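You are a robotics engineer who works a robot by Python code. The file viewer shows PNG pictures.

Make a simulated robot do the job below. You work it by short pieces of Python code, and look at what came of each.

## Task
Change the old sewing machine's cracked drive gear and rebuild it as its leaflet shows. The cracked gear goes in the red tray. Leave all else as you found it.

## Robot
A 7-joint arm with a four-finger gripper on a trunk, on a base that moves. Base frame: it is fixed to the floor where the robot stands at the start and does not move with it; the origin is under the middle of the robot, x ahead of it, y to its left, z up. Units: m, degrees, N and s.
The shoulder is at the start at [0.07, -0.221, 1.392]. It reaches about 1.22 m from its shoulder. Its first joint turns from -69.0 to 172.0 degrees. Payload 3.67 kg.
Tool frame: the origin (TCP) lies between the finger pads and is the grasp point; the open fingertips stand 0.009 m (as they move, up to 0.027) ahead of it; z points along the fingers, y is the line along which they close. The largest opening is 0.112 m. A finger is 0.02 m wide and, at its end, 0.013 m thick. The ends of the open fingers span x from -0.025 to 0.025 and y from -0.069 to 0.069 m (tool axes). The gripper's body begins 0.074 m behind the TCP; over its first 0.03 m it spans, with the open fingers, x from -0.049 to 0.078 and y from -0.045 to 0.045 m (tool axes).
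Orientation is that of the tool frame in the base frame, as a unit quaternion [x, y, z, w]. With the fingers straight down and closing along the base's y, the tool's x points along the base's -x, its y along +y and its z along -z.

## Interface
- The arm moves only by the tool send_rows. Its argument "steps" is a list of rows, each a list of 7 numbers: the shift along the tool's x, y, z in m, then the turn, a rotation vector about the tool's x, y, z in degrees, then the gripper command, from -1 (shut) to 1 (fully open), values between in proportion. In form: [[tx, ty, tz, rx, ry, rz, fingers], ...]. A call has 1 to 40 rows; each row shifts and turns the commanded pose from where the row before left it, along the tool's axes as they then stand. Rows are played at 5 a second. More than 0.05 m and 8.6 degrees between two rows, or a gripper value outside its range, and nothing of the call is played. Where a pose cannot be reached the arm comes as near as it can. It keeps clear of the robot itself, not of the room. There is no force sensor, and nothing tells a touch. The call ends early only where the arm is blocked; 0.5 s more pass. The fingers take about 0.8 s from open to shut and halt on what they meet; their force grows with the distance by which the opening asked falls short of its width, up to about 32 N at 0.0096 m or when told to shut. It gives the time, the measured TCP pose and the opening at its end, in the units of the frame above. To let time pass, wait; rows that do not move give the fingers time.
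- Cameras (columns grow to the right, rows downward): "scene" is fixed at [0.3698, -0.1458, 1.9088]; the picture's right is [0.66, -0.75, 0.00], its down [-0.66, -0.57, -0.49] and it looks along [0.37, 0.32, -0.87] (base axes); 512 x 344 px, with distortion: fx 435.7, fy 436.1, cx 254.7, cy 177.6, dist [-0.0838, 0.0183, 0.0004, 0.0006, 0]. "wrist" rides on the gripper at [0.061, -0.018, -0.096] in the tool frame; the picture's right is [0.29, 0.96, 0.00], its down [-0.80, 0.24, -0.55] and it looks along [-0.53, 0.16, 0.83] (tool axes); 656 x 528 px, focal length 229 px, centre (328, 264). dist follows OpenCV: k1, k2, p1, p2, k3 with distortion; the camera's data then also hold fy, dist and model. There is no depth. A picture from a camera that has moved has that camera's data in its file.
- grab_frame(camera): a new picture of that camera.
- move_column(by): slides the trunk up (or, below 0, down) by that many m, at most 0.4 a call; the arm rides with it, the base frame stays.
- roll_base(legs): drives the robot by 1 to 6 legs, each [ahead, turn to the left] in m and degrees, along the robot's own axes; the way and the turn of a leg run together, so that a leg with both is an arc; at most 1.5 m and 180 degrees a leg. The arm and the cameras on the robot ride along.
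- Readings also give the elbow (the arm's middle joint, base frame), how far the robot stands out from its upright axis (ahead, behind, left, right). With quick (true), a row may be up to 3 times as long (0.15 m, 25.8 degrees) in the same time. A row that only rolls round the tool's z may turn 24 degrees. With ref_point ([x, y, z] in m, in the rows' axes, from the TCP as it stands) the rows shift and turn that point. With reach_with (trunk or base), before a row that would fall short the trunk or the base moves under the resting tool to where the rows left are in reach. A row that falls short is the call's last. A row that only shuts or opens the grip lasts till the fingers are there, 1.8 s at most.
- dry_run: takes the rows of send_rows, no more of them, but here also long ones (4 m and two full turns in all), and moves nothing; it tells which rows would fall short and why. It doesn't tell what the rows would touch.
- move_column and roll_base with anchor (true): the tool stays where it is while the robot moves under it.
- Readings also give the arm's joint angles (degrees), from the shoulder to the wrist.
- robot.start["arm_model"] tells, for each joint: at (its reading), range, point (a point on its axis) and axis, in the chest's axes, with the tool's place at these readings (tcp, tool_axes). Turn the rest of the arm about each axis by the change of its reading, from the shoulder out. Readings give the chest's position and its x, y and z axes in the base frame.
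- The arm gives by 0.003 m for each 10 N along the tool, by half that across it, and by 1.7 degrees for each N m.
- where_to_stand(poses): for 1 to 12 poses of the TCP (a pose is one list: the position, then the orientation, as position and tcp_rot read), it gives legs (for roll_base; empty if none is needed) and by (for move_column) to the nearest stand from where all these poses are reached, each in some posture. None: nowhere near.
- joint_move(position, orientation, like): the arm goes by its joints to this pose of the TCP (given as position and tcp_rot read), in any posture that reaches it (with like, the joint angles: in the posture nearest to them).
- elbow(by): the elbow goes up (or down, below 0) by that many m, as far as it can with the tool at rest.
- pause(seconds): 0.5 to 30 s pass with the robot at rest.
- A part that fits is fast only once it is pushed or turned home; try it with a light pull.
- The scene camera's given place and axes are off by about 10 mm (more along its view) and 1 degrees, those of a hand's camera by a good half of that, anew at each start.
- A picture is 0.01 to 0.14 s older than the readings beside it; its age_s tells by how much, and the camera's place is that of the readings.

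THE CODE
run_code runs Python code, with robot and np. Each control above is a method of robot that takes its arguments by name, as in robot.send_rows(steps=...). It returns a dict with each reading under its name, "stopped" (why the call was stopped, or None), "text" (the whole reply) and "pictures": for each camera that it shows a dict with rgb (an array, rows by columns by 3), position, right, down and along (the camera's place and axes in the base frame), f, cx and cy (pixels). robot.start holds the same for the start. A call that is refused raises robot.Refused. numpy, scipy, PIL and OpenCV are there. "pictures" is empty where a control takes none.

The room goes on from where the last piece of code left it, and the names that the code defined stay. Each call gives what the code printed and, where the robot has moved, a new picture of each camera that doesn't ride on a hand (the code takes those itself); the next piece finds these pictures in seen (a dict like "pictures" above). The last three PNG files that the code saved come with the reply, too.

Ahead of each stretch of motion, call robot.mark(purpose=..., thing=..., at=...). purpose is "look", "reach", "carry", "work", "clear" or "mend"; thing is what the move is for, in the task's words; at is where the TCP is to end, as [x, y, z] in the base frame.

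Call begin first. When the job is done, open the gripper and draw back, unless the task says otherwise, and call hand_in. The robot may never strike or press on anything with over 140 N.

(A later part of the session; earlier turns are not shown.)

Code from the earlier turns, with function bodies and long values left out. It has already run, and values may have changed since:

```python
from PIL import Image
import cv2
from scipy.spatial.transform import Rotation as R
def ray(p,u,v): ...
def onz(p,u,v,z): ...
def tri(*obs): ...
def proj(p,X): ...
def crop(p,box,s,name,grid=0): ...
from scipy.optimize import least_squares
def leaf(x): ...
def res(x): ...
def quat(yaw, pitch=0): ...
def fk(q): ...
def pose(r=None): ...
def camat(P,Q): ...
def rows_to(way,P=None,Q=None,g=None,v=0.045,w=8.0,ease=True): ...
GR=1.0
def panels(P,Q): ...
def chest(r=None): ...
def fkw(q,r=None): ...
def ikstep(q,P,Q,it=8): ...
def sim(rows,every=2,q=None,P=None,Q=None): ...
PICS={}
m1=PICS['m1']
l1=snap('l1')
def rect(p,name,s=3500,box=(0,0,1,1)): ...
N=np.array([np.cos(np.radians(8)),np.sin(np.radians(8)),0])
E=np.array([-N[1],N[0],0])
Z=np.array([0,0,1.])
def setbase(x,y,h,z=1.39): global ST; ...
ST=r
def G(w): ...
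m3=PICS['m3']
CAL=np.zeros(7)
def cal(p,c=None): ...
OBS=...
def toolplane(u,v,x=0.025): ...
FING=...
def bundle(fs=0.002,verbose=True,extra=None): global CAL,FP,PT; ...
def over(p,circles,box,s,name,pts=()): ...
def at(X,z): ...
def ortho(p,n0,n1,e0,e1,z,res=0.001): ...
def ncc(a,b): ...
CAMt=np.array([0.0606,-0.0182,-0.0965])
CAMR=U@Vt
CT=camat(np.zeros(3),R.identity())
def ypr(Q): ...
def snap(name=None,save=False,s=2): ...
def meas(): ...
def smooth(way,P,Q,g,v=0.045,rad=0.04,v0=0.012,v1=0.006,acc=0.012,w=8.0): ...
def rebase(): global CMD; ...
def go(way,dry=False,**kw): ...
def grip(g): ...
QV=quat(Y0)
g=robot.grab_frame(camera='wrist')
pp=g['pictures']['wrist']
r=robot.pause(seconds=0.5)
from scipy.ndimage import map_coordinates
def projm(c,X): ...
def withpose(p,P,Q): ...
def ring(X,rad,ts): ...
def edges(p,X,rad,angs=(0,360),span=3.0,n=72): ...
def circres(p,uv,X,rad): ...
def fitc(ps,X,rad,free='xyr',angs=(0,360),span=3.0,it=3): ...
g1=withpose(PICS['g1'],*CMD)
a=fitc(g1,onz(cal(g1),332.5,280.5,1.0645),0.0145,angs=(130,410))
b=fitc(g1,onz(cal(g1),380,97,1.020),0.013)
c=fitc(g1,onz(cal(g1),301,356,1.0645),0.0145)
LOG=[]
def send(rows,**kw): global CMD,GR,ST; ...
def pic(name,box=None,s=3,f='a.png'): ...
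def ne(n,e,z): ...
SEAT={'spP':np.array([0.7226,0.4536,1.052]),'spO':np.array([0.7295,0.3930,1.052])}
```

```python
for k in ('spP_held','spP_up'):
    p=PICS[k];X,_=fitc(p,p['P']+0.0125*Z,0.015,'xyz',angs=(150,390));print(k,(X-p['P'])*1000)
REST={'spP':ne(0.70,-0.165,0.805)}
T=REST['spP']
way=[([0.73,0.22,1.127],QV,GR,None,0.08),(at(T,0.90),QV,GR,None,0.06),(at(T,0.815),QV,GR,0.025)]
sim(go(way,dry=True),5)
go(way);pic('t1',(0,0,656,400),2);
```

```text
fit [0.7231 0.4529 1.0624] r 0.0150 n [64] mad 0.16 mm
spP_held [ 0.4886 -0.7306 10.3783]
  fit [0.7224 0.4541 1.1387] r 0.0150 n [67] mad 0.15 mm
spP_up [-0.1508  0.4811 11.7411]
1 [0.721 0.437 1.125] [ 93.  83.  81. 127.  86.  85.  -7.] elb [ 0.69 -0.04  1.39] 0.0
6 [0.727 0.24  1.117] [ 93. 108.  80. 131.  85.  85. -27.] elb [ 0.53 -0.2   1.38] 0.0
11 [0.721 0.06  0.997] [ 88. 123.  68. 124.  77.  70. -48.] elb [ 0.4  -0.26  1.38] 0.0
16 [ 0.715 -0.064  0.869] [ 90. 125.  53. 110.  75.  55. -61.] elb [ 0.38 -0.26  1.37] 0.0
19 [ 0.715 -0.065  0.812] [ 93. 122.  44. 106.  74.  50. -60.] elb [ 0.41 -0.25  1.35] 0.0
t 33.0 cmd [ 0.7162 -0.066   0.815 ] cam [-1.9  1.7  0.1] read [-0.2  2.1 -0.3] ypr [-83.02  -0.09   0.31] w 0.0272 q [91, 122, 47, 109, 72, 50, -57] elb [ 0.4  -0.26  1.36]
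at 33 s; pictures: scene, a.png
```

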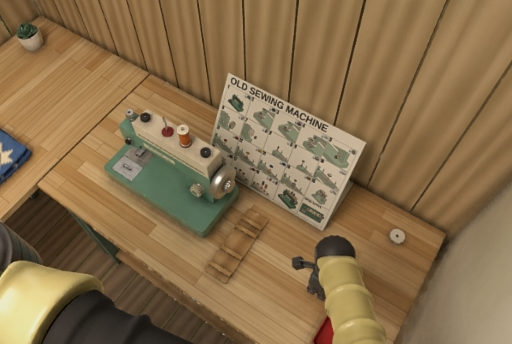

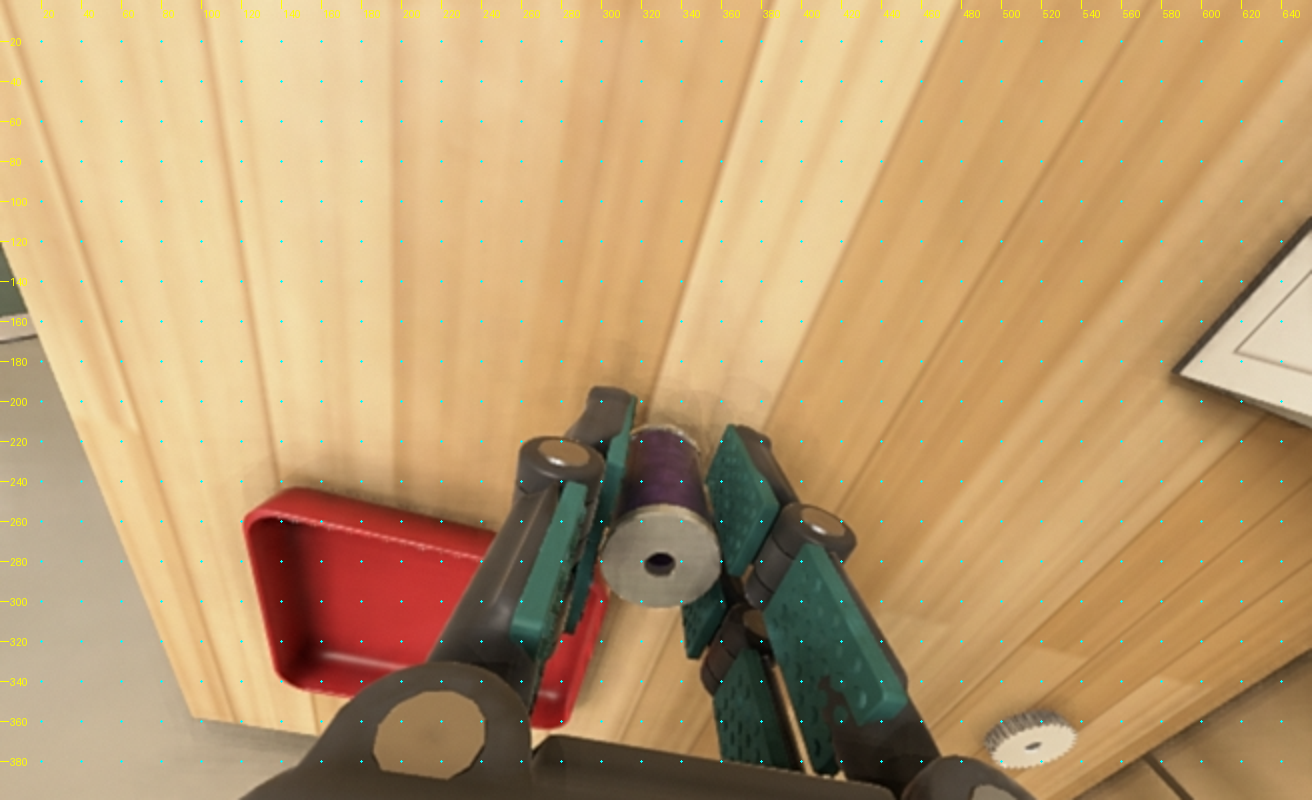

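```python
t1=PICS['t1']
crop(t1,(480,340,550,395),12,'a.png',grid=10)
print(tri((cal(t1),585.5,186),(cal(l1),222,58),(cal(m1),135,129.5)))
print(tri((cal(t1),516,372),(cal(l1),133.3,106.5),(cal(m1),59,146)))
for z in np.arange(0.756,0.778,0.002):
    print(round(z,3),round(ncc(ortho(m1,0.60,0.80,-0.1,-0.04,z),ortho(t1,0.60,0.80,-0.1,-0.04,z)),3),round(ncc(ortho(l1,0.82,0.95,-0.22,-0.14,z),ortho(t1,0.82,0.95,-0.22,-0.14,z)),3))
Image.fromarray(np.vstack([np.hstack([ortho(p,0.5,1.03,-0.4,0.15,0.766) for p in (t1,m1)]),np.hstack([ortho(p,0.5,1.03,-0.4,0.15,0.766) for p in (l1,PICS['spP_up'])])])).save('b.png')
```

```text
(array([0.8667, 0.0264, 0.7587]), [0.0035, 0.0009, 0.0032])
(array([ 0.9937, -0.1491,  0.762 ]), [0.0011, 0.0007, 0.0005])
0.756 -0.014 -0.017
0.758 -0.011 -0.205
0.76 -0.009 -0.262
0.762 -0.006 -0.231
0.764 -0.002 -0.121
0.766 0.003 0.008
0.768 0.009 0.131
0.77 0.014 0.203
0.772 0.017 0.194
0.774 0.018 0.129
0.776 0.016 0.01
0.778 0.014 -0.022
at 33 s; pictures: a.png, b.png
```

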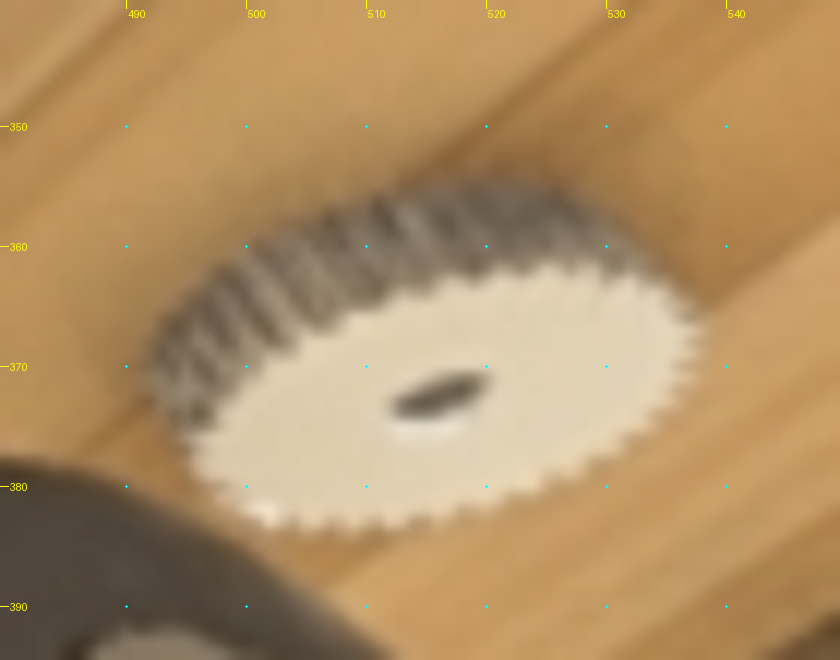

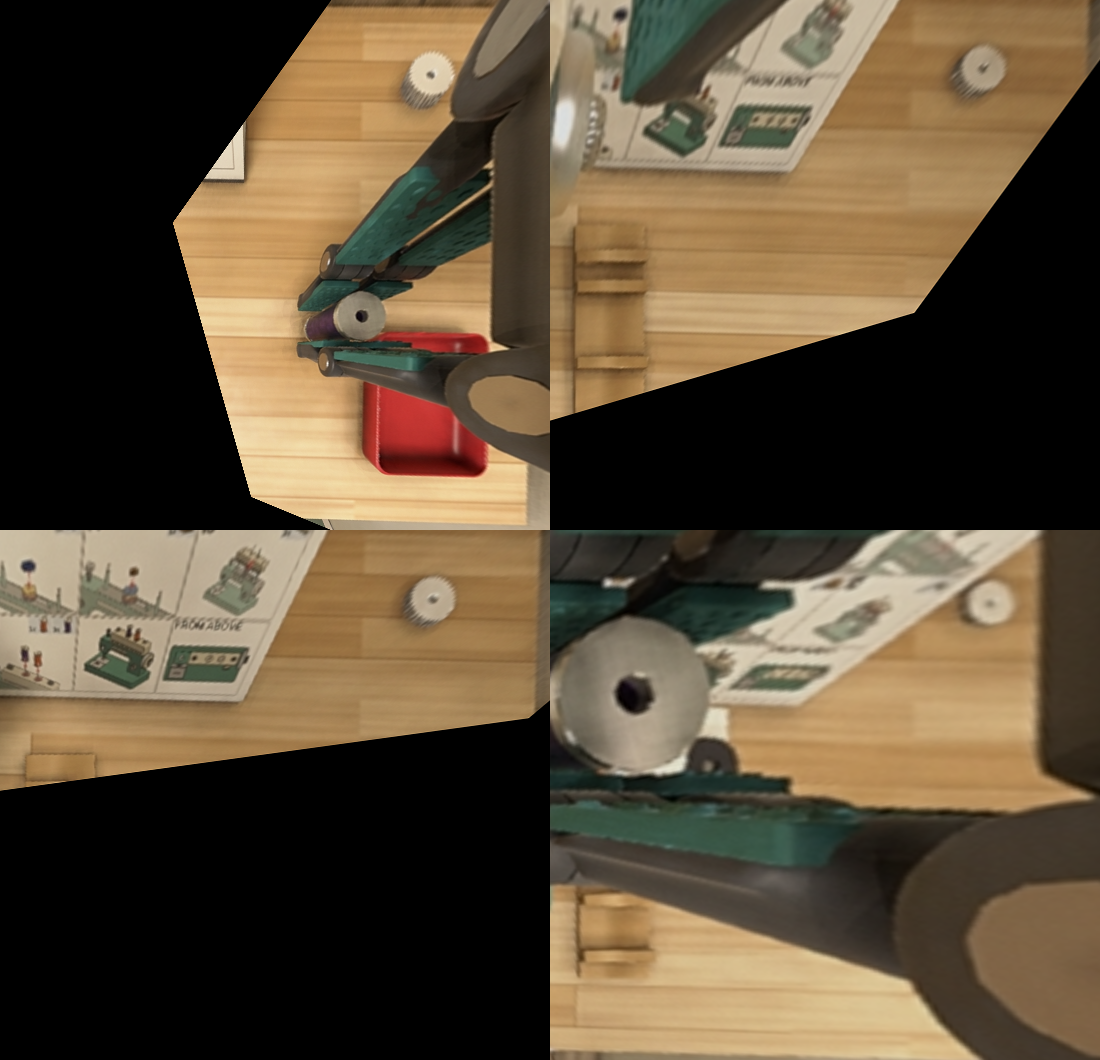

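```python
su=PICS['spP_up']
crop(t1,(560,160,640,215),10,'a.png',grid=10);crop(l1,(205,45,255,85),12,'b.png',grid=10)
for p in (t1,l1,m1,su): fitc(p,onz(cal(p),*{id(t1):(516,372.5),id(l1):(133.3,106.5),id(m1):(59,146),id(su):(326,365)}[id(p)],0.762),0.023,'xyr',span=2)
fitc([t1,l1,m1,su],np.array([0.9937,-0.149,0.762]),0.023,'xyzr',span=2)
def shift(a,b):
    f=lambda x:(lambda g:cv2.GaussianBlur(g,(0,0),1.0)-cv2.GaussianBlur(g,(0,0),8))(np.log(x.astype('f').mean(2)+5))
    a,b=f(a),f(b);pa,pb=a.mean(1),b.mean(1);cs=[np.corrcoef(pa[15:-15],pb[15+k:len(pb)-15+k])[0,1] for k in range(-14,15)];return np.argmax(cs)-14,round(max(cs),2)
for z in (0.745,0.75,0.755,0.76,0.765):
    print(z,shift(ortho(t1,0.62,0.80,-0.14,-0.05,z),ortho(m1,0.62,0.80,-0.14,-0.05,z)),shift(ortho(t1,0.80,0.97,-0.23,-0.16,z),ortho(l1,0.80,0.97,-0.23,-0.16,z)))
```

```text
fit [ 0.9946 -0.1496  0.762 ] r 0.0221 n [71] mad 0.43 mm
  fit [ 0.995  -0.1499  0.762 ] r 0.0220 n [72] mad 0.32 mm
  fit [ 0.9968 -0.1507  0.762 ] r 0.0218 n [72] mad 0.31 mm
  fit [ 0.9918 -0.1598  0.762 ] r 0.0217 n [71] mad 0.60 mm
  fit [ 0.9955 -0.1502  0.7617] r 0.0219 n [70, 72, 72, 59] mad 0.71 mm
0.745 (np.int64(-8), np.float64(0.31)) (np.int64(5), np.float64(0.59))
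0.75 (np.int64(3), np.float64(0.28)) (np.int64(2), np.float64(0.55))
0.755 (np.int64(14), np.float64(0.31)) (np.int64(-1), np.float64(0.38))
0.76 (np.int64(14), np.float64(0.36)) (np.int64(-8), np.float64(0.34))
0.765 (np.int64(14), np.float64(0.38)) (np.int64(-13), np.float64(0.48))
at 33 s; pictures: a.png, b.png
```

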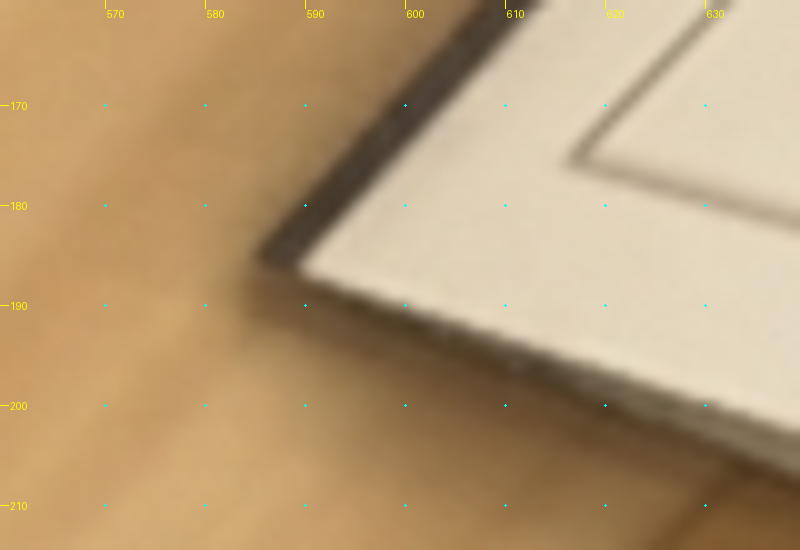

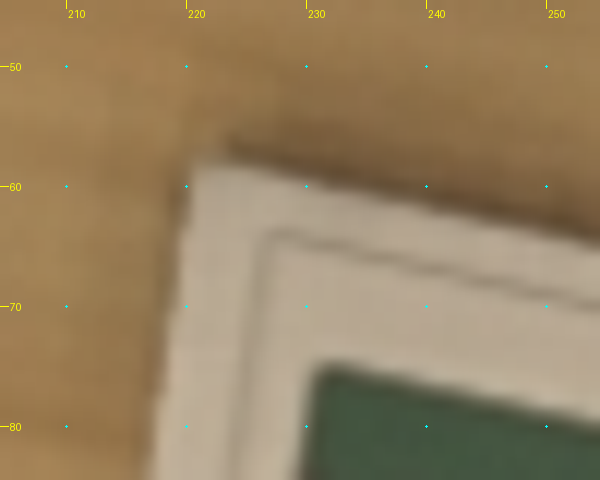

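```python
REST['spP'][2]=0.791
go([(REST['spP'],QV,GR,0.01)],v1=0.003)
t2=pic('t2',(0,0,656,400),2)
X,_=fitc(t2,t2['P']+0.012*Z,0.015,'xyz',angs=(150,390));print((X-t2['P'])*1000)
X,_=fitc(t1,t1['P']+0.012*Z,0.015,'xyz',angs=(150,390));print((X-t1['P'])*1000)
fitc(t2,np.array([0.9946,-0.1496,0.762]),0.022,'xyr',span=3)
```

```text
t 34.0 cmd [ 0.7162 -0.066   0.791 ] cam [-1.7  3.1  7.5] read [-2.2  5.4  7.4] ypr [-83.03  -0.27   0.55] w 0.0272 q [93, 120, 43, 105, 73, 47, -58] elb [ 0.42 -0.25  1.35]
  fit [ 0.7175 -0.0679  0.8009] r 0.0150 n [64] mad 0.13 mm
[ 1.3917 -1.9497  9.8921]
  fit [ 0.7166 -0.0667  0.8254] r 0.0150 n [68] mad 0.14 mm
[ 0.4643 -0.7082 10.3868]
  fit [ 0.9908 -0.15    0.762 ] r 0.0205 n [35] mad 0.88 mm
at 34 s; pictures: scene, a.png
```

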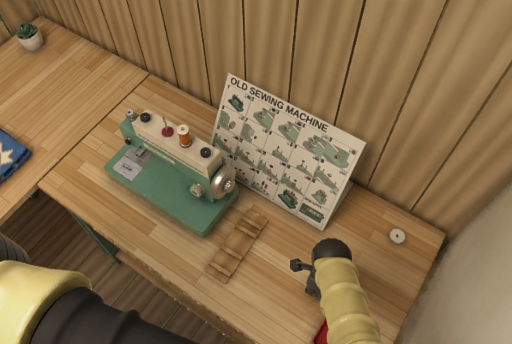

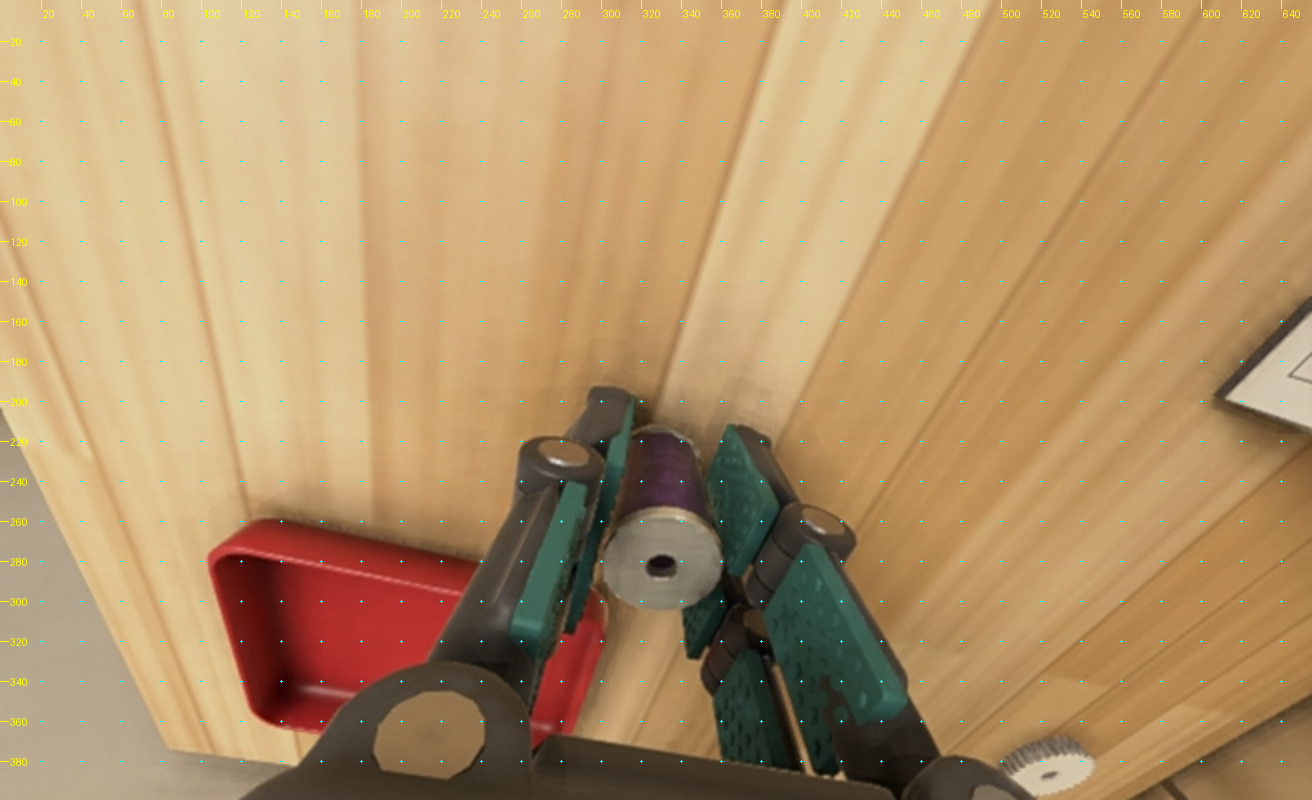

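```python
REST['spP'][2]=0.7985
robot.mark(purpose="clear",thing="purple spool",at=at(REST['spP'],0.87).tolist())
go([(REST['spP'],QV,GR)],v0=0.008,v1=0.008)
pic('t3')
grip(G(0.05))
pic('t4',(200,150,460,390),4)
X,_=fitc(PICS['t4'],CMD[0]+0.012*Z,0.015,'xyz',angs=(150,390));print((X-CMD[0])*1000)
```

```text
t 34.5 cmd [ 0.7162 -0.066   0.7985] cam [ 1.2  1.2 -1.2] read [0.8 1.8 0. ] ypr [-82.99   0.15   0.08] w 0.0272 q [92, 120, 43, 105, 74, 48, -59] elb [ 0.42 -0.25  1.35]
t 35.9 cmd [ 0.7162 -0.066   0.7985] cam [ 1.   0.9 -1.1] read [ 0.5 -0.4 -0.2] ypr [-82.93   0.22   0.16] w 0.0501 q [92, 120, 44, 106, 73, 48, -58] elb [ 0.41 -0.25  1.35]
  fit [ 0.717  -0.0665  0.8085] r 0.0150 n [69] mad 0.09 mm
[ 0.8365 -0.5148  9.9579]
at 36 s; pictures: scene, a.png
```

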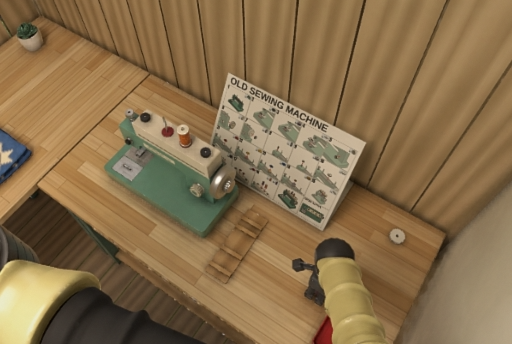

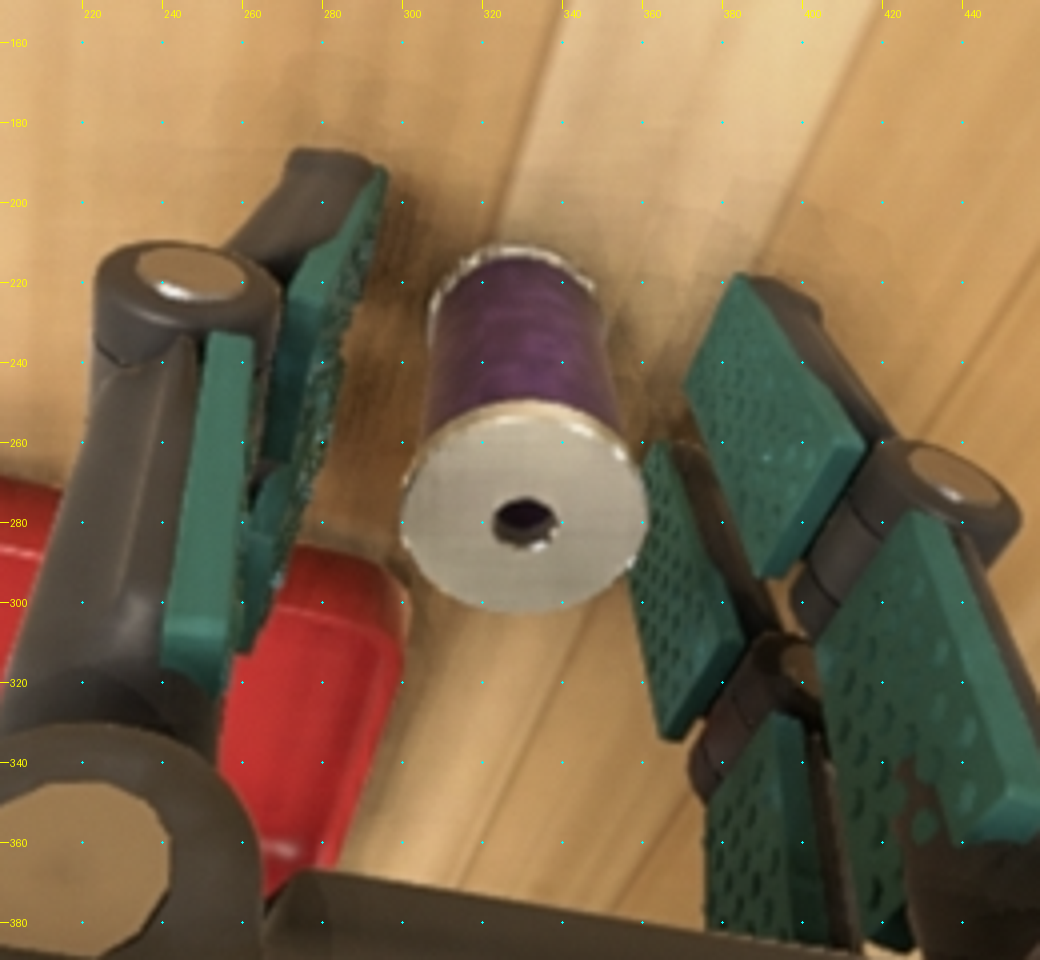

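```python
robot.mark(purpose="reach",thing="orange spool",at=SEAT['spO'].tolist())
def to_machine(T,g,zc=1.115,Q=None,vin=0.02,up=0.09):
    Q=Q or QV
    return [(CMD[0]+up*Z,CMD[1],GR,0.03,0.035),(np.array([0.735,0.20,zc]),Q,g,None,0.08),(at(T,zc),Q,g,None,0.025),(T,Q,g,vin)]
def to_table(T,zc=1.127,Q=None,vin=0.025):
    Q=Q or QV
    return [(np.array([0.735,0.20,zc]),Q,GR,None,0.08),(T+0.085*Z,Q,GR,None,0.05),(T,Q,GR,vin)]
go(to_machine(SEAT['spO'],G(0.05)))
p=pic('g2')
a=fitc(p,p['P']+0.011*Z,0.015,'xyz',angs=(150,390));print((a[0]-CMD[0])*1000)
b=fitc(p,at(SEAT['spP'],1.013),0.016,'xyr')
c=fitc(p,np.array([0.737,0.332,1.02]),0.013,'xyr')
over(p,[(*a,'lime'),(*b,'lime'),(*c,'lime')],(240,50,460,390),3,'a.png')
```

```text
t 40.9 cmd [0.7295 0.393  1.052 ] cam [-0.9 -0.3 -0.7] read [ 0.3 -0.2 -1.1] ypr [-83.04   0.12   0.13] w 0.0501 q [90, 87, 75, 126, 81, 78, -10] elb [ 0.67 -0.07  1.38]
  fit [0.7306 0.3907 1.06  ] r 0.0150 n [68] mad 0.20 mm
[ 1.0914 -2.3439  8.0268]
  fit [0.7217 0.453  1.013 ] r 0.0154 n [67] mad 0.05 mm
  fit [0.7366 0.3304 1.02  ] r 0.0129 n [62] mad 0.15 mm
at 41 s; pictures: scene, a.png
```

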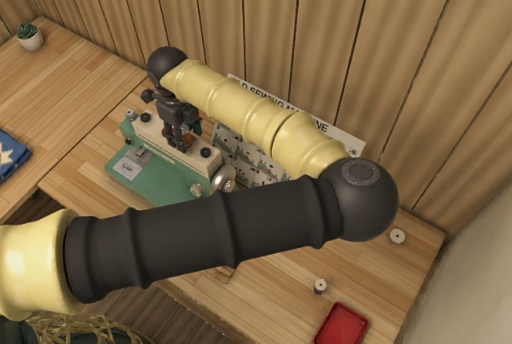

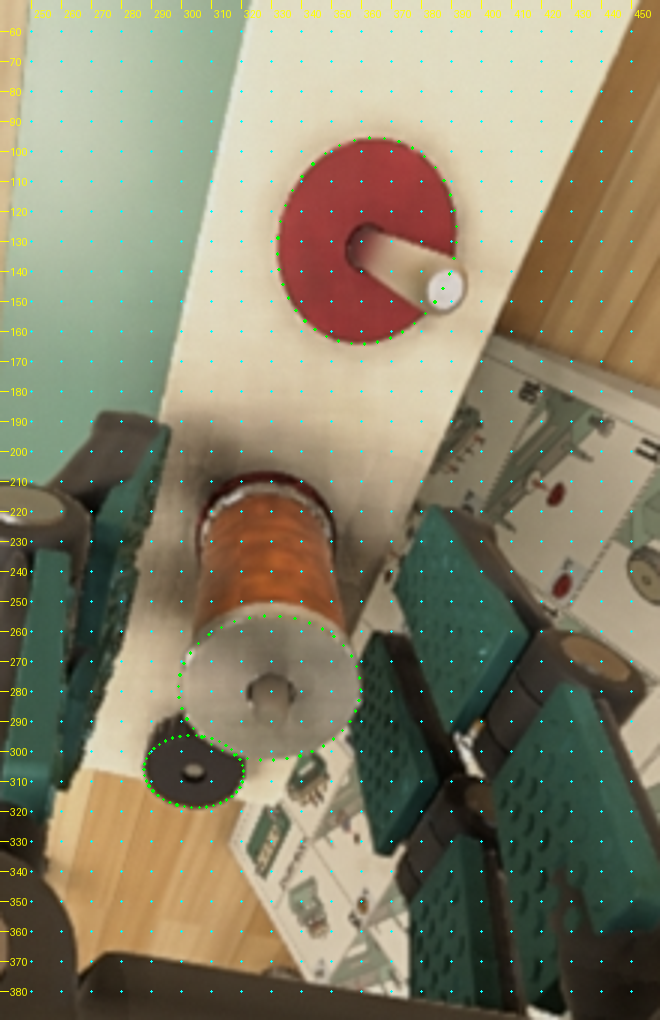

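```python
grip(G(0.021))
REST['spO']=ne(0.78,-0.165,0.7985)
robot.mark(purpose="carry",thing="orange spool",at=REST['spO'].tolist())
go([(SEAT['spO']+0.085*Z,QV,GR,0.018,0.018)]+to_table(REST['spO'],1.13),v1=0.004)
p=pic('t5',(100,120,560,400),3)
X,_=fitc(p,CMD[0]+0.011*Z,0.015,'xyz',angs=(150,390));print((X-CMD[0])*1000)
```

```text
t 41.7 cmd [0.7295 0.393  1.052 ] cam [ 0.7  0.3 -0.2] read [ 0.1 -1.1  0.1] ypr [-82.99   0.2    0.03] w 0.0281 q [90, 87, 75, 126, 81, 78, -10] elb [ 0.67 -0.07  1.38]
t 46.4 cmd [ 0.7954 -0.0548  0.7985] cam [ 4.4 -1.6  1.6] read [ 3.9 -1.4  2.1] ypr [-83.09   0.2    0.33] w 0.0277 q [92, 113, 47, 100, 78, 48, -59] elb [ 0.47 -0.23  1.36]
  fit [ 0.795  -0.0527  0.8097] r 0.0150 n [67] mad 0.19 mm
[-0.3726  2.0948 11.1895]
at 46 s; pictures: scene, a.png
```

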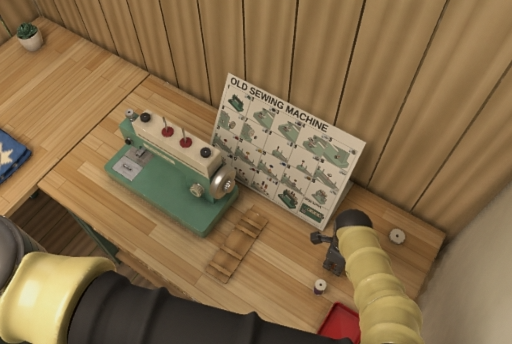

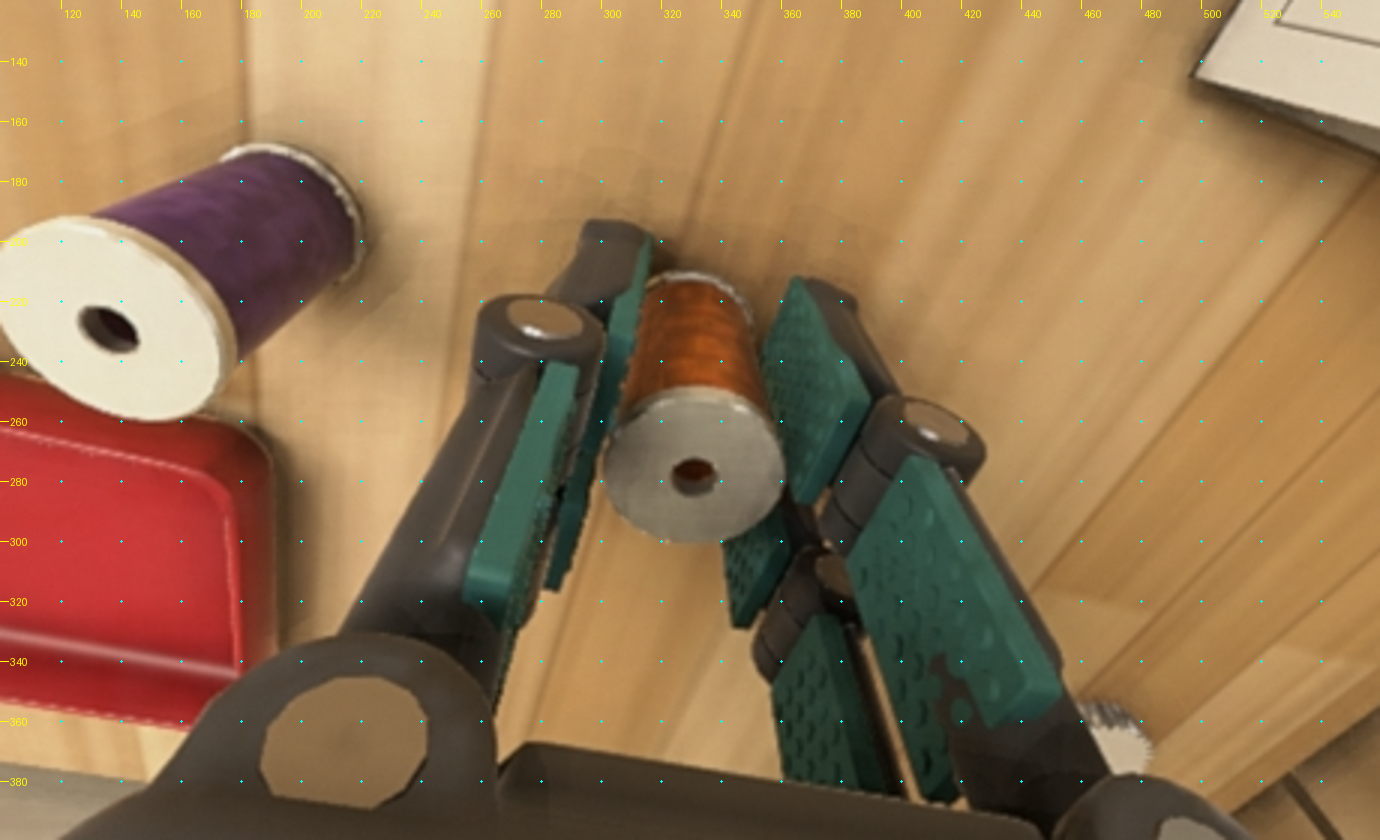

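```python
robot.mark(purpose="clear",thing="orange spool",at=at(REST['spO'],0.88).tolist())
REST['spO']=REST['spO']+np.array([0.0035,-0.0005,0.0012])
rows=go([(REST['spO'],QV,GR)],dry=True,v0=0.008,v1=0.008)
send(rows+[[0,0,0,0,0,0,G(0.05)]])
p=pic('t6')
X,_=fitc(p,CMD[0]+0.011*Z,0.015,'xyz',angs=(150,390));print((X-CMD[0])*1000)
robot.mark(purpose="reach",thing="felt under the orange spool",at=[0.7295,0.393,1.038])
go(to_machine(np.array([0.7295,0.393,1.062]),G(0.05)))
p=pic('f1',(220,30,480,390),3)
```

```text
t 47.7 cmd [ 0.7989 -0.0553  0.7997] cam [ 1.8  0.2 -1.7] read [ 1.3  1.3 -2.3] ypr [-83.06  -0.19   0.2 ] w 0.0496 q [92, 113, 46, 100, 78, 48, -58] elb [ 0.48 -0.22  1.36]
  fit [ 0.8006 -0.0577  0.8074] r 0.0150 n [72] mad 0.19 mm
[ 1.6895 -2.3886  7.7393]
t 52.8 cmd [0.7295 0.393  1.062 ] cam [-1.4  0.3 -1.2] read [-1.4  0.3 -0.2] ypr [-83.1   -0.07   0.31] w 0.0496 q [94, 87, 72, 127, 82, 79, -10] elb [ 0.66 -0.07  1.38]
at 53 s; pictures: scene, a.png
```

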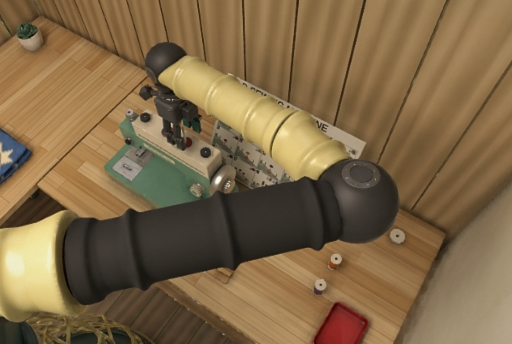

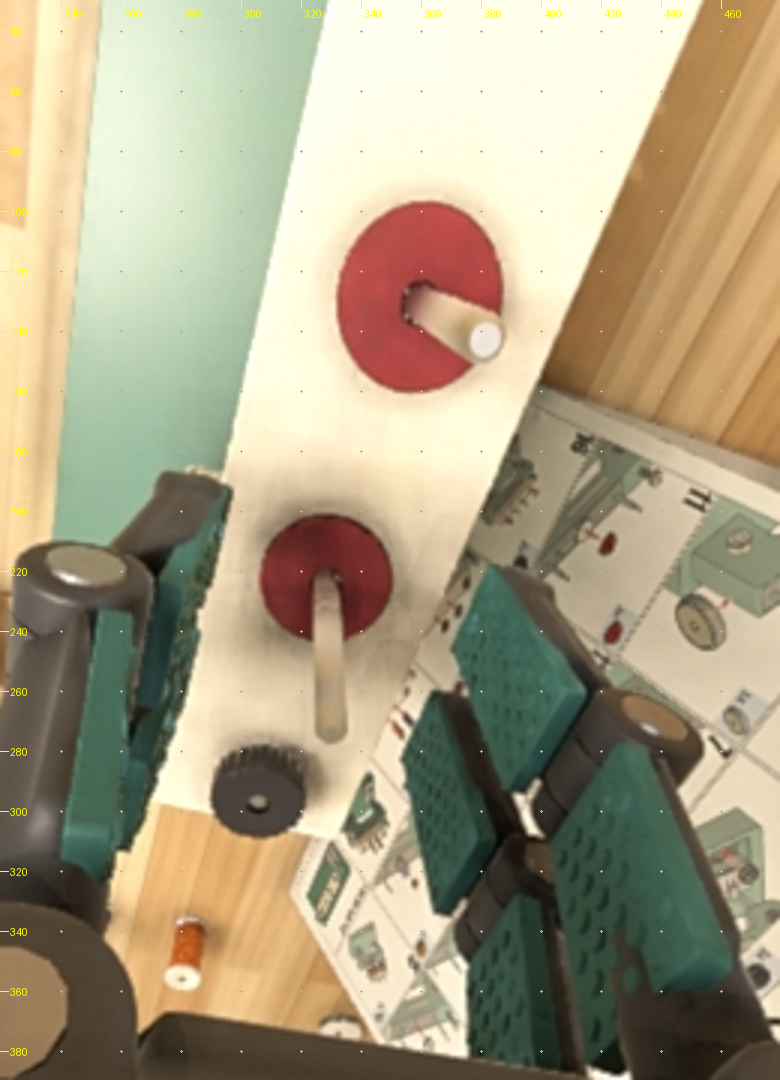

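```python
OFF=np.array([-0.001,0.0001,-0.001])
for k in ('m1','l1','m3'):
    p=PICS[k]
    if 'Pm' not in p:
        M=np.array([p['right'],p['down'],p['along']]).T;Qm=R.from_matrix(M@CAMR.T);Pm=np.array(p['position'])-Qm.apply(CAMt)
        Qa=R.concatenate([Qm,p['Q']]).mean();q=withpose(p,(Pm+p['P'])/2-OFF,Qa);q['Pm']=Pm;PICS[k]=q
m1,l1,m3=PICS['m1'],PICS['l1'],PICS['m3']
CIR={'nutL':[np.array([0.7133,0.5284,1.020]),0.013,[('m3',(0,360)),('g1',(0,360)),('spP_held',(0,360)),('spP_up',(0,360)),('m1',(-70,70))]],
'nutR':[np.array([0.737,0.331,1.020]),0.013,[('l1',(-60,130)),('g2',(190,360)),('f1',(190,360)),('m1',(-90,80))]],
'feltP':[np.array([0.7217,0.453,1.013]),0.0154,[('spP_up',(-20,200)),('g2',(0,300)),('f1',(0,300))]],
'feltO':[np.array([0.729,0.392,1.013]),0.0154,[('f1',(-50,50)),('f1',(140,250))]],
'gear':[np.array([0.995,-0.150,0.762]),0.022,[('m1',(0,360)),('l1',(0,360)),('t1',(0,360)),('spP_up',(0,360))]],
'spPt':[np.array([0.717,-0.066,0.810]),0.015,[('t4',(150,390)),('t5',(230,330)),('t6',(230,330))]]}
EDG={}
def getedges():
    for n,(X,rad,obs) in CIR.items():
        for i,(k,a) in enumerate(obs):
            if (n,i) in EDG: continue
            p=PICS[k];Xi,ri=X,rad
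            if n=='gear' and k=='spP_up': Xi=np.array([0.9918,-0.1598,0.762])
            uv=edges(p,Xi,ri,a,3.5)
            for it in range(2):
                r=least_squares(lambda y:np.r_[circres(p,uv,np.r_[y[:2],Xi[2]],y[2])/0.0003,(y[2]-rad)/0.0005],np.r_[Xi[:2],ri],loss='cauchy',x_scale=0.001)
                Xi=np.r_[r.x[:2],Xi[2]];ri=r.x[2];uv=edges(p,Xi,ri,a,1.5)
            EDG[(n,i)]=uv
getedges()
OBS2={k:OBS[k] for k in ('pl1','pl2','pl3','pl4','leafTL','cov')};OBS2['leafC']=[('t1',616.3,175.5),('l1',226.7,63.8)]
def bundle2(cons=None,loose=('m1','l1','m3')):
    global CAL,PT
    names=list(CIR);pn=list(OBS2);ks=sorted({k for n in names for k,a in CIR[n][2]}|{a for n in pn for a,u,v in OBS2[n]})
    X0=np.array([np.r_[CIR[n][0],CIR[n][1]] for n in names]);Y0_=np.array([tri(*[(cal(PICS[a]),u,v) for a,u,v in OBS2[n]])[0] for n in pn])
    def unpack(x):
        i=12;X=x[i:i+4*len(names)].reshape(-1,4);i+=X.size;Y=x[i:i+3*len(pn)].reshape(-1,3);i+=Y.size;return x[:7],x[7:12],dict(zip(names,X)),dict(zip(pn,Y)),dict(zip(ks,x[i:].reshape(-1,6)))
    def res(x):
        c,fp,X,Y,D=unpack(x)
        out=[c[:3]/0.005,c[3:6]/0.01,[c[6]/0.002],[(fp[0]-0.0247)/0.0005,(fp[1]-0.0055)/0.001,(fp[2]-0.009)/0.0007,fp[4]/0.0005]]
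        ct=cal(CT,c)
        for w,k,L in FING:
            for sy,ab,sx,u,v in L: out.append((proj(ct,[sx*(fp[0] if ab=='a' else fp[1]),sy*(w/2+fp[4]),fp[2+k]])-[u,v])/0.6)
        cs={}
        for k in ks:
            p=PICS[k];d=D[k];far=p['P'][2]<0.9
            cs[k]=cal(camat(p['P']+d[:3],R.from_rotvec(d[3:])*p['Q']),c);out+=[d[:3]/(0.001 if far else 0.0007 if k in loose else 0.0005),d[3:]/(0.002 if k in loose else 0.003)]
        for n in names:
            for i,(k,a) in enumerate(CIR[n][2]):
                uv=EDG[(n,i)];cc=cs[k];dd=((uv[:,0]-cc['cx'])/cc['f'])[:,None]*cc['right']+((uv[:,1]-cc['cy'])/cc['f'])[:,None]*cc['down']+cc['along']
                t=(X[n][2]-cc['position'][2])/dd[:,2];Yy=cc['position']+dd*t[:,None]
                out.append((np.linalg.norm(Yy[:,:2]-X[n][:2],axis=1)-X[n][3])/(t/229*0.9))
        for n in pn:
            for a,u,v in OBS2[n]: out.append((proj(cs[a],Y[n])-[u,v])/0.5)
        if cons: out.append(cons(X,Y))
        return np.concatenate(out)
    r=least_squares(res,np.r_[CAL,FP,X0.ravel(),Y0_.ravel(),np.zeros(6*len(ks))],loss='soft_l1',x_scale=0.005)
    c,fp,X,Y,D=unpack(r.x);sd=unpack(np.sqrt(np.diag(np.linalg.inv(r.jac.T@r.jac))))
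    CAL=c.copy();print('CAL',c,sd[0],'shift',CAMR@c[:3],'fp',fp)
    for n in names: print(n,X[n],sd[2][n]*1000)
    for n in pn: print(n,Y[n])
    for k in ks: print(k,(D[k][:3]*1000).round(1),np.degrees(D[k][3:]).round(2))
    return X
X=bundle2(lambda X,Y:np.array([(X['nutL'][2]-X['nutR'][2])/0.0002,(X['nutL'][3]-X['nutR'][3])/0.0001,(X['feltP'][2]-X['feltO'][2])/0.0002,(X['feltP'][3]-X['feltO'][3])/0.0001]))
```

```text
CAL [-0.0017 -0.0017 -0.0053  0.0026  0.0077  0.002   0.    ] [0.0003 0.0005 0.0009 0.0023 0.0022 0.0014 0.0018] shift [ 0.0037 -0.0028 -0.0035] fp [0.0248 0.0056 0.0088 0.0255 0.0007]
nutL [0.713  0.5291 1.0214 0.0133] [0.3813 0.4835 0.9149 0.0759]
nutR [0.7361 0.3319 1.0213 0.013 ] [0.4023 0.4463 0.894  0.1326]
feltP [0.7221 0.454  1.0088 0.0161] [0.4298 0.5115 1.7902 0.1537]
feltO [0.7291 0.3937 1.0088 0.0162] [0.471  0.9229 1.8002 0.161 ]
gear [ 0.9868 -0.1446  0.7684  0.0215] [2.5189 2.0879 2.3459 0.1725]
spPt [ 0.7162 -0.0642  0.8129  0.0145] [0.8407 1.5102 2.0578 0.3221]
pl1 [0.6074 0.5407 0.8092]
pl2 [0.5977 0.6221 0.8089]
pl3 [0.6535 0.6282 0.8098]
pl4 [0.6625 0.5474 0.8104]
leafTL [0.9632 0.4608 1.0251]
cov [0.7096 0.3059 0.9499]
leafC [0.863  0.0373 0.7711]
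f1 [-0.3  0.   0.6] [-0.    0.07 -0.01]
g1 [-0.1 -0.1 -0.6] [-0.1   0.02  0.01]
g2 [-0.2  0.1 -0.5] [0.06 0.03 0.03]
l1 [-0.4  0.2 -0.5] [-0.1  -0.01 -0.02]
m1 [ 0.  -0.2  0.8] [0.03 0.01 0.02]
m3 [ 0.2 -0.1 -0.5] [-0.01  0.   -0.  ]
spP_held [0.3 0.1 0.1] [ 0.02 -0.01 -0.04]
spP_up [0.3 0.  0.4] [ 0.05 -0.08 -0.  ]
t1 [ 0.5 -0.1  0.5] [ 0.04 -0.14 -0.01]
t4 [0.  0.2 0.2] [-0.   -0.04 -0.  ]
t5 [-1.1 -0.4  0.6] [-0.01  0.01  0.01]
t6 [ 1.   0.2 -0.9] [ 0.   -0.03 -0.  ]
at 53 s; pictures: none, as the robot has not moved
```

```python
for k in ('g2','f1'): fitc(PICS[k],np.array([0.7221,0.454,1.0095]),0.016,'xyz',angs=(0,300))
a=fitc(PICS['f1'],np.array([0.729,0.3935,1.0095]),0.016,'xy',angs=(130,420))
SEAT['fO']=np.array([0.7292,0.3933,1.034])
go([(SEAT['fO'],QV,G(0.041),0.012)],v1=0.003)
p=pic('f2')
b=fitc(p,np.array([0.7221,0.454,1.008]),0.016,'xyz',angs=(0,300),span=5)
a=fitc(p,at(a[0],b[0][2]),0.016,'xy',angs=(130,420))
over(p,[(*a,'lime'),(*b,'lime')],(250,80,450,340),4,'a.png')
```

```text
fit [0.7222 0.4538 1.0103] r 0.0160 n [67] mad 0.06 mm
  fit [0.7223 0.454  1.0093] r 0.0160 n [69] mad 0.06 mm
  fit [0.7292 0.3941 1.0095] r 0.0160 n [68] mad 0.14 mm
t 53.6 cmd [0.7292 0.3933 1.034 ] cam [0.7 0.7 0. ] read [1.3 2.  1.7] ypr [-82.93  -0.11   0.09] w 0.0409 q [92, 86, 70, 126, 80, 76, -10] elb [ 0.67 -0.07  1.38]
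  fit [0.7202 0.4544 1.0085] r 0.0160 n [71] mad 0.05 mm
  fit [0.7273 0.3946 1.0085] r 0.0160 n [67] mad 0.16 mm
at 54 s; pictures: scene, a.png
```

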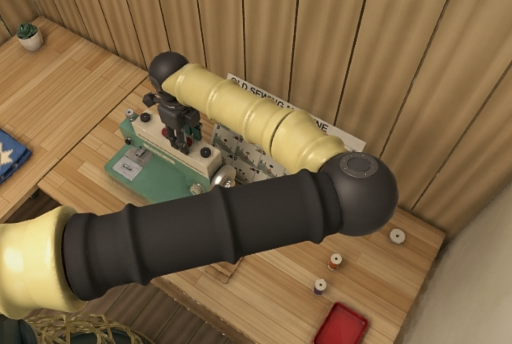

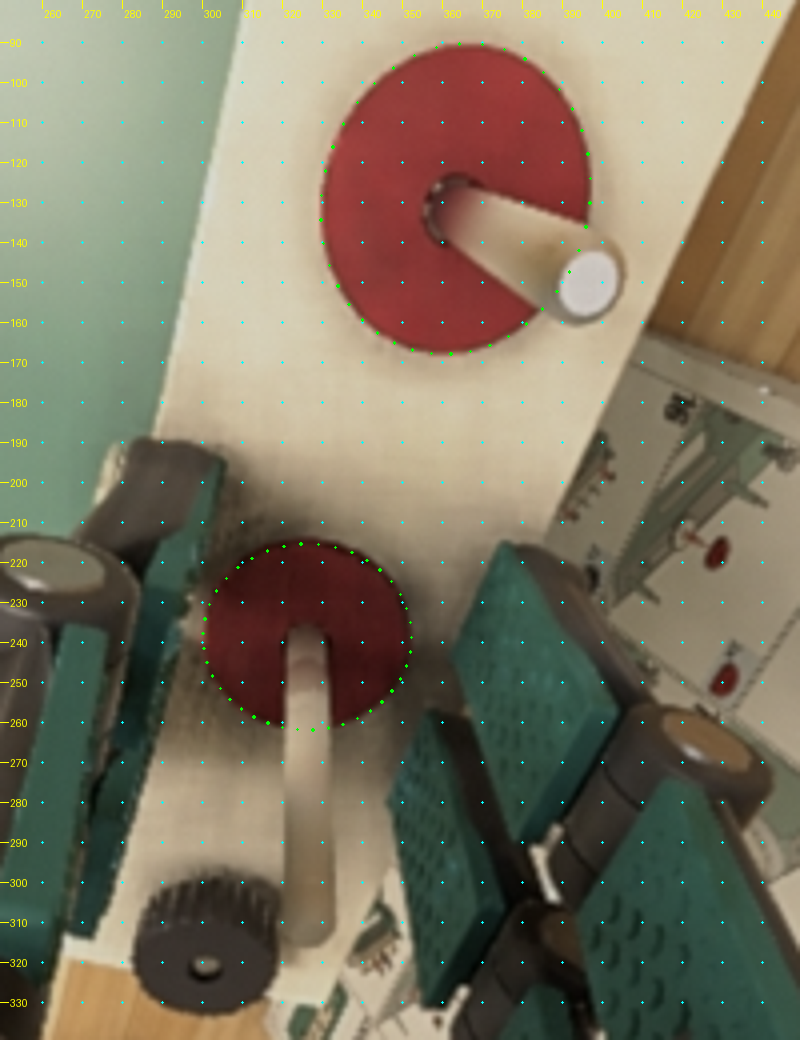

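```python
SEAT['fO']=np.array([0.7289,0.3937,1.0352])
send(go([(SEAT['fO'],QV,GR)],dry=True)+[[0,0,0,0,0,0,G(0.024)]])
p=pic('f3');b=fitc(p,np.array([0.7221,0.454,1.009]),0.016,'xyz',angs=(0,300),span=5)
REST['fO']=ne(0.78,-0.105,0.786)
robot.mark(purpose="carry",thing="felt",at=REST['fO'].tolist())
go([(SEAT['fO']+0.075*Z,QV,GR,0.014)],v0=0.004)
p=pic('f4',(250,120,420,340),5)
```

```text
t 54.3 cmd [0.7289 0.3937 1.0352] cam [ 0.5  1.9 -0.2] read [-0.2  2.1 -0.9] ypr [-83.01  -0.03   0.01] w 0.0302 q [92, 86, 70, 126, 80, 76, -10] elb [ 0.67 -0.07  1.38]
  fit [0.7213 0.4538 1.01  ] r 0.0160 n [71] mad 0.06 mm
t 56.6 cmd [0.7289 0.3937 1.1102] cam [-0.7  1.2  0.9] read [-0.2  1.2  2.1] ypr [-83.05  -0.03   0.05] w 0.0302 q [98, 88, 74, 128, 85, 84, -11] elb [ 0.66 -0.08  1.39]
at 57 s; pictures: scene, a.png
```

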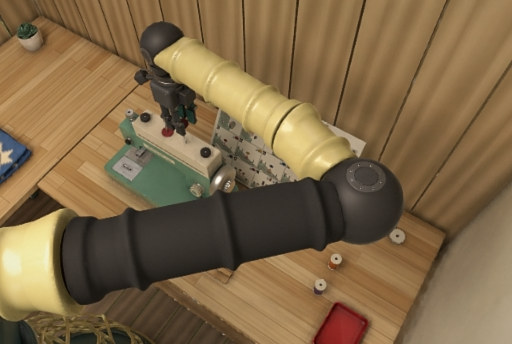

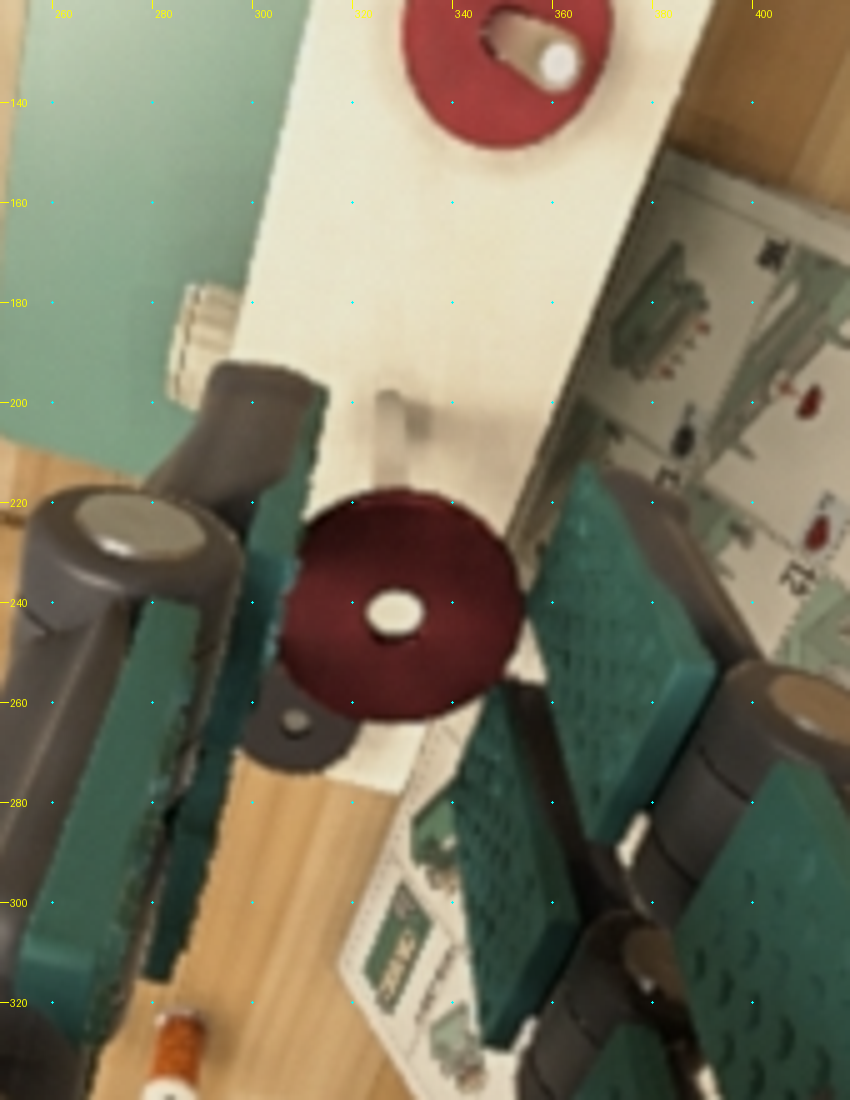

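```python
def put(T,zc,g,hov=0.012,press=0.0,name=None):
    go(to_table(T+hov*Z,zc),v1=0.008)
    send(go([(T-press*Z,CMD[1],GR,0.006)],dry=True,v0=0.006,v1=0.003))
    if name: pic(name+'_a')
    grip(g)
    if name: return pic(name)
REST['fO'][2]=0.7845
p=put(REST['fO'],1.11,G(0.042),name='fO_rest')
for k in ('f4','fO_rest_a','fO_rest'):
    q=PICS[k];X,_=fitc(q,q['P']-0.025*Z,0.016,'xyz');print(k,(X-q['P'])*1000)
over(p,[(X,0.016,'lime')],(230,150,430,390),4,'a.png')
```

```text
t 61.2 cmd [0.787  0.0046 0.7965] cam [-1.6  3.1  2.2] read [-0.3  1.6  2. ] ypr [-83.14  -0.15   0.24] w 0.0302 q [95, 110, 43, 105, 73, 50, -49] elb [ 0.5  -0.21  1.35]
t 62.2 cmd [0.787  0.0046 0.7845] cam [0.5 2.9 2.8] read [-0.6  2.1  3.3] ypr [-83.08   0.     0.12] w 0.0302 q [95, 109, 41, 103, 74, 48, -50] elb [ 0.5  -0.21  1.35]
t 63.5 cmd [0.787  0.0046 0.7845] cam [-0.1  1.7  1.5] read [-0.3  1.1  1.3] ypr [-83.09  -0.09   0.1 ] w 0.0422 q [96, 108, 40, 101, 76, 47, -51] elb [ 0.51 -0.21  1.35]
  fit [0.7284 0.395  1.0866] r 0.0160 n [64] mad 0.15 mm
f4 [ -0.5208   1.2753 -23.5947]
  fit [0.7863 0.0063 0.762 ] r 0.0160 n [61] mad 0.17 mm
fO_rest_a [ -0.697    1.7442 -22.5419]
  fit [0.786  0.0076 0.7629] r 0.0160 n [71] mad 0.18 mm
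fO_rest [ -1.0687   3.0479 -21.6488]
at 63 s; pictures: scene, a.png
```

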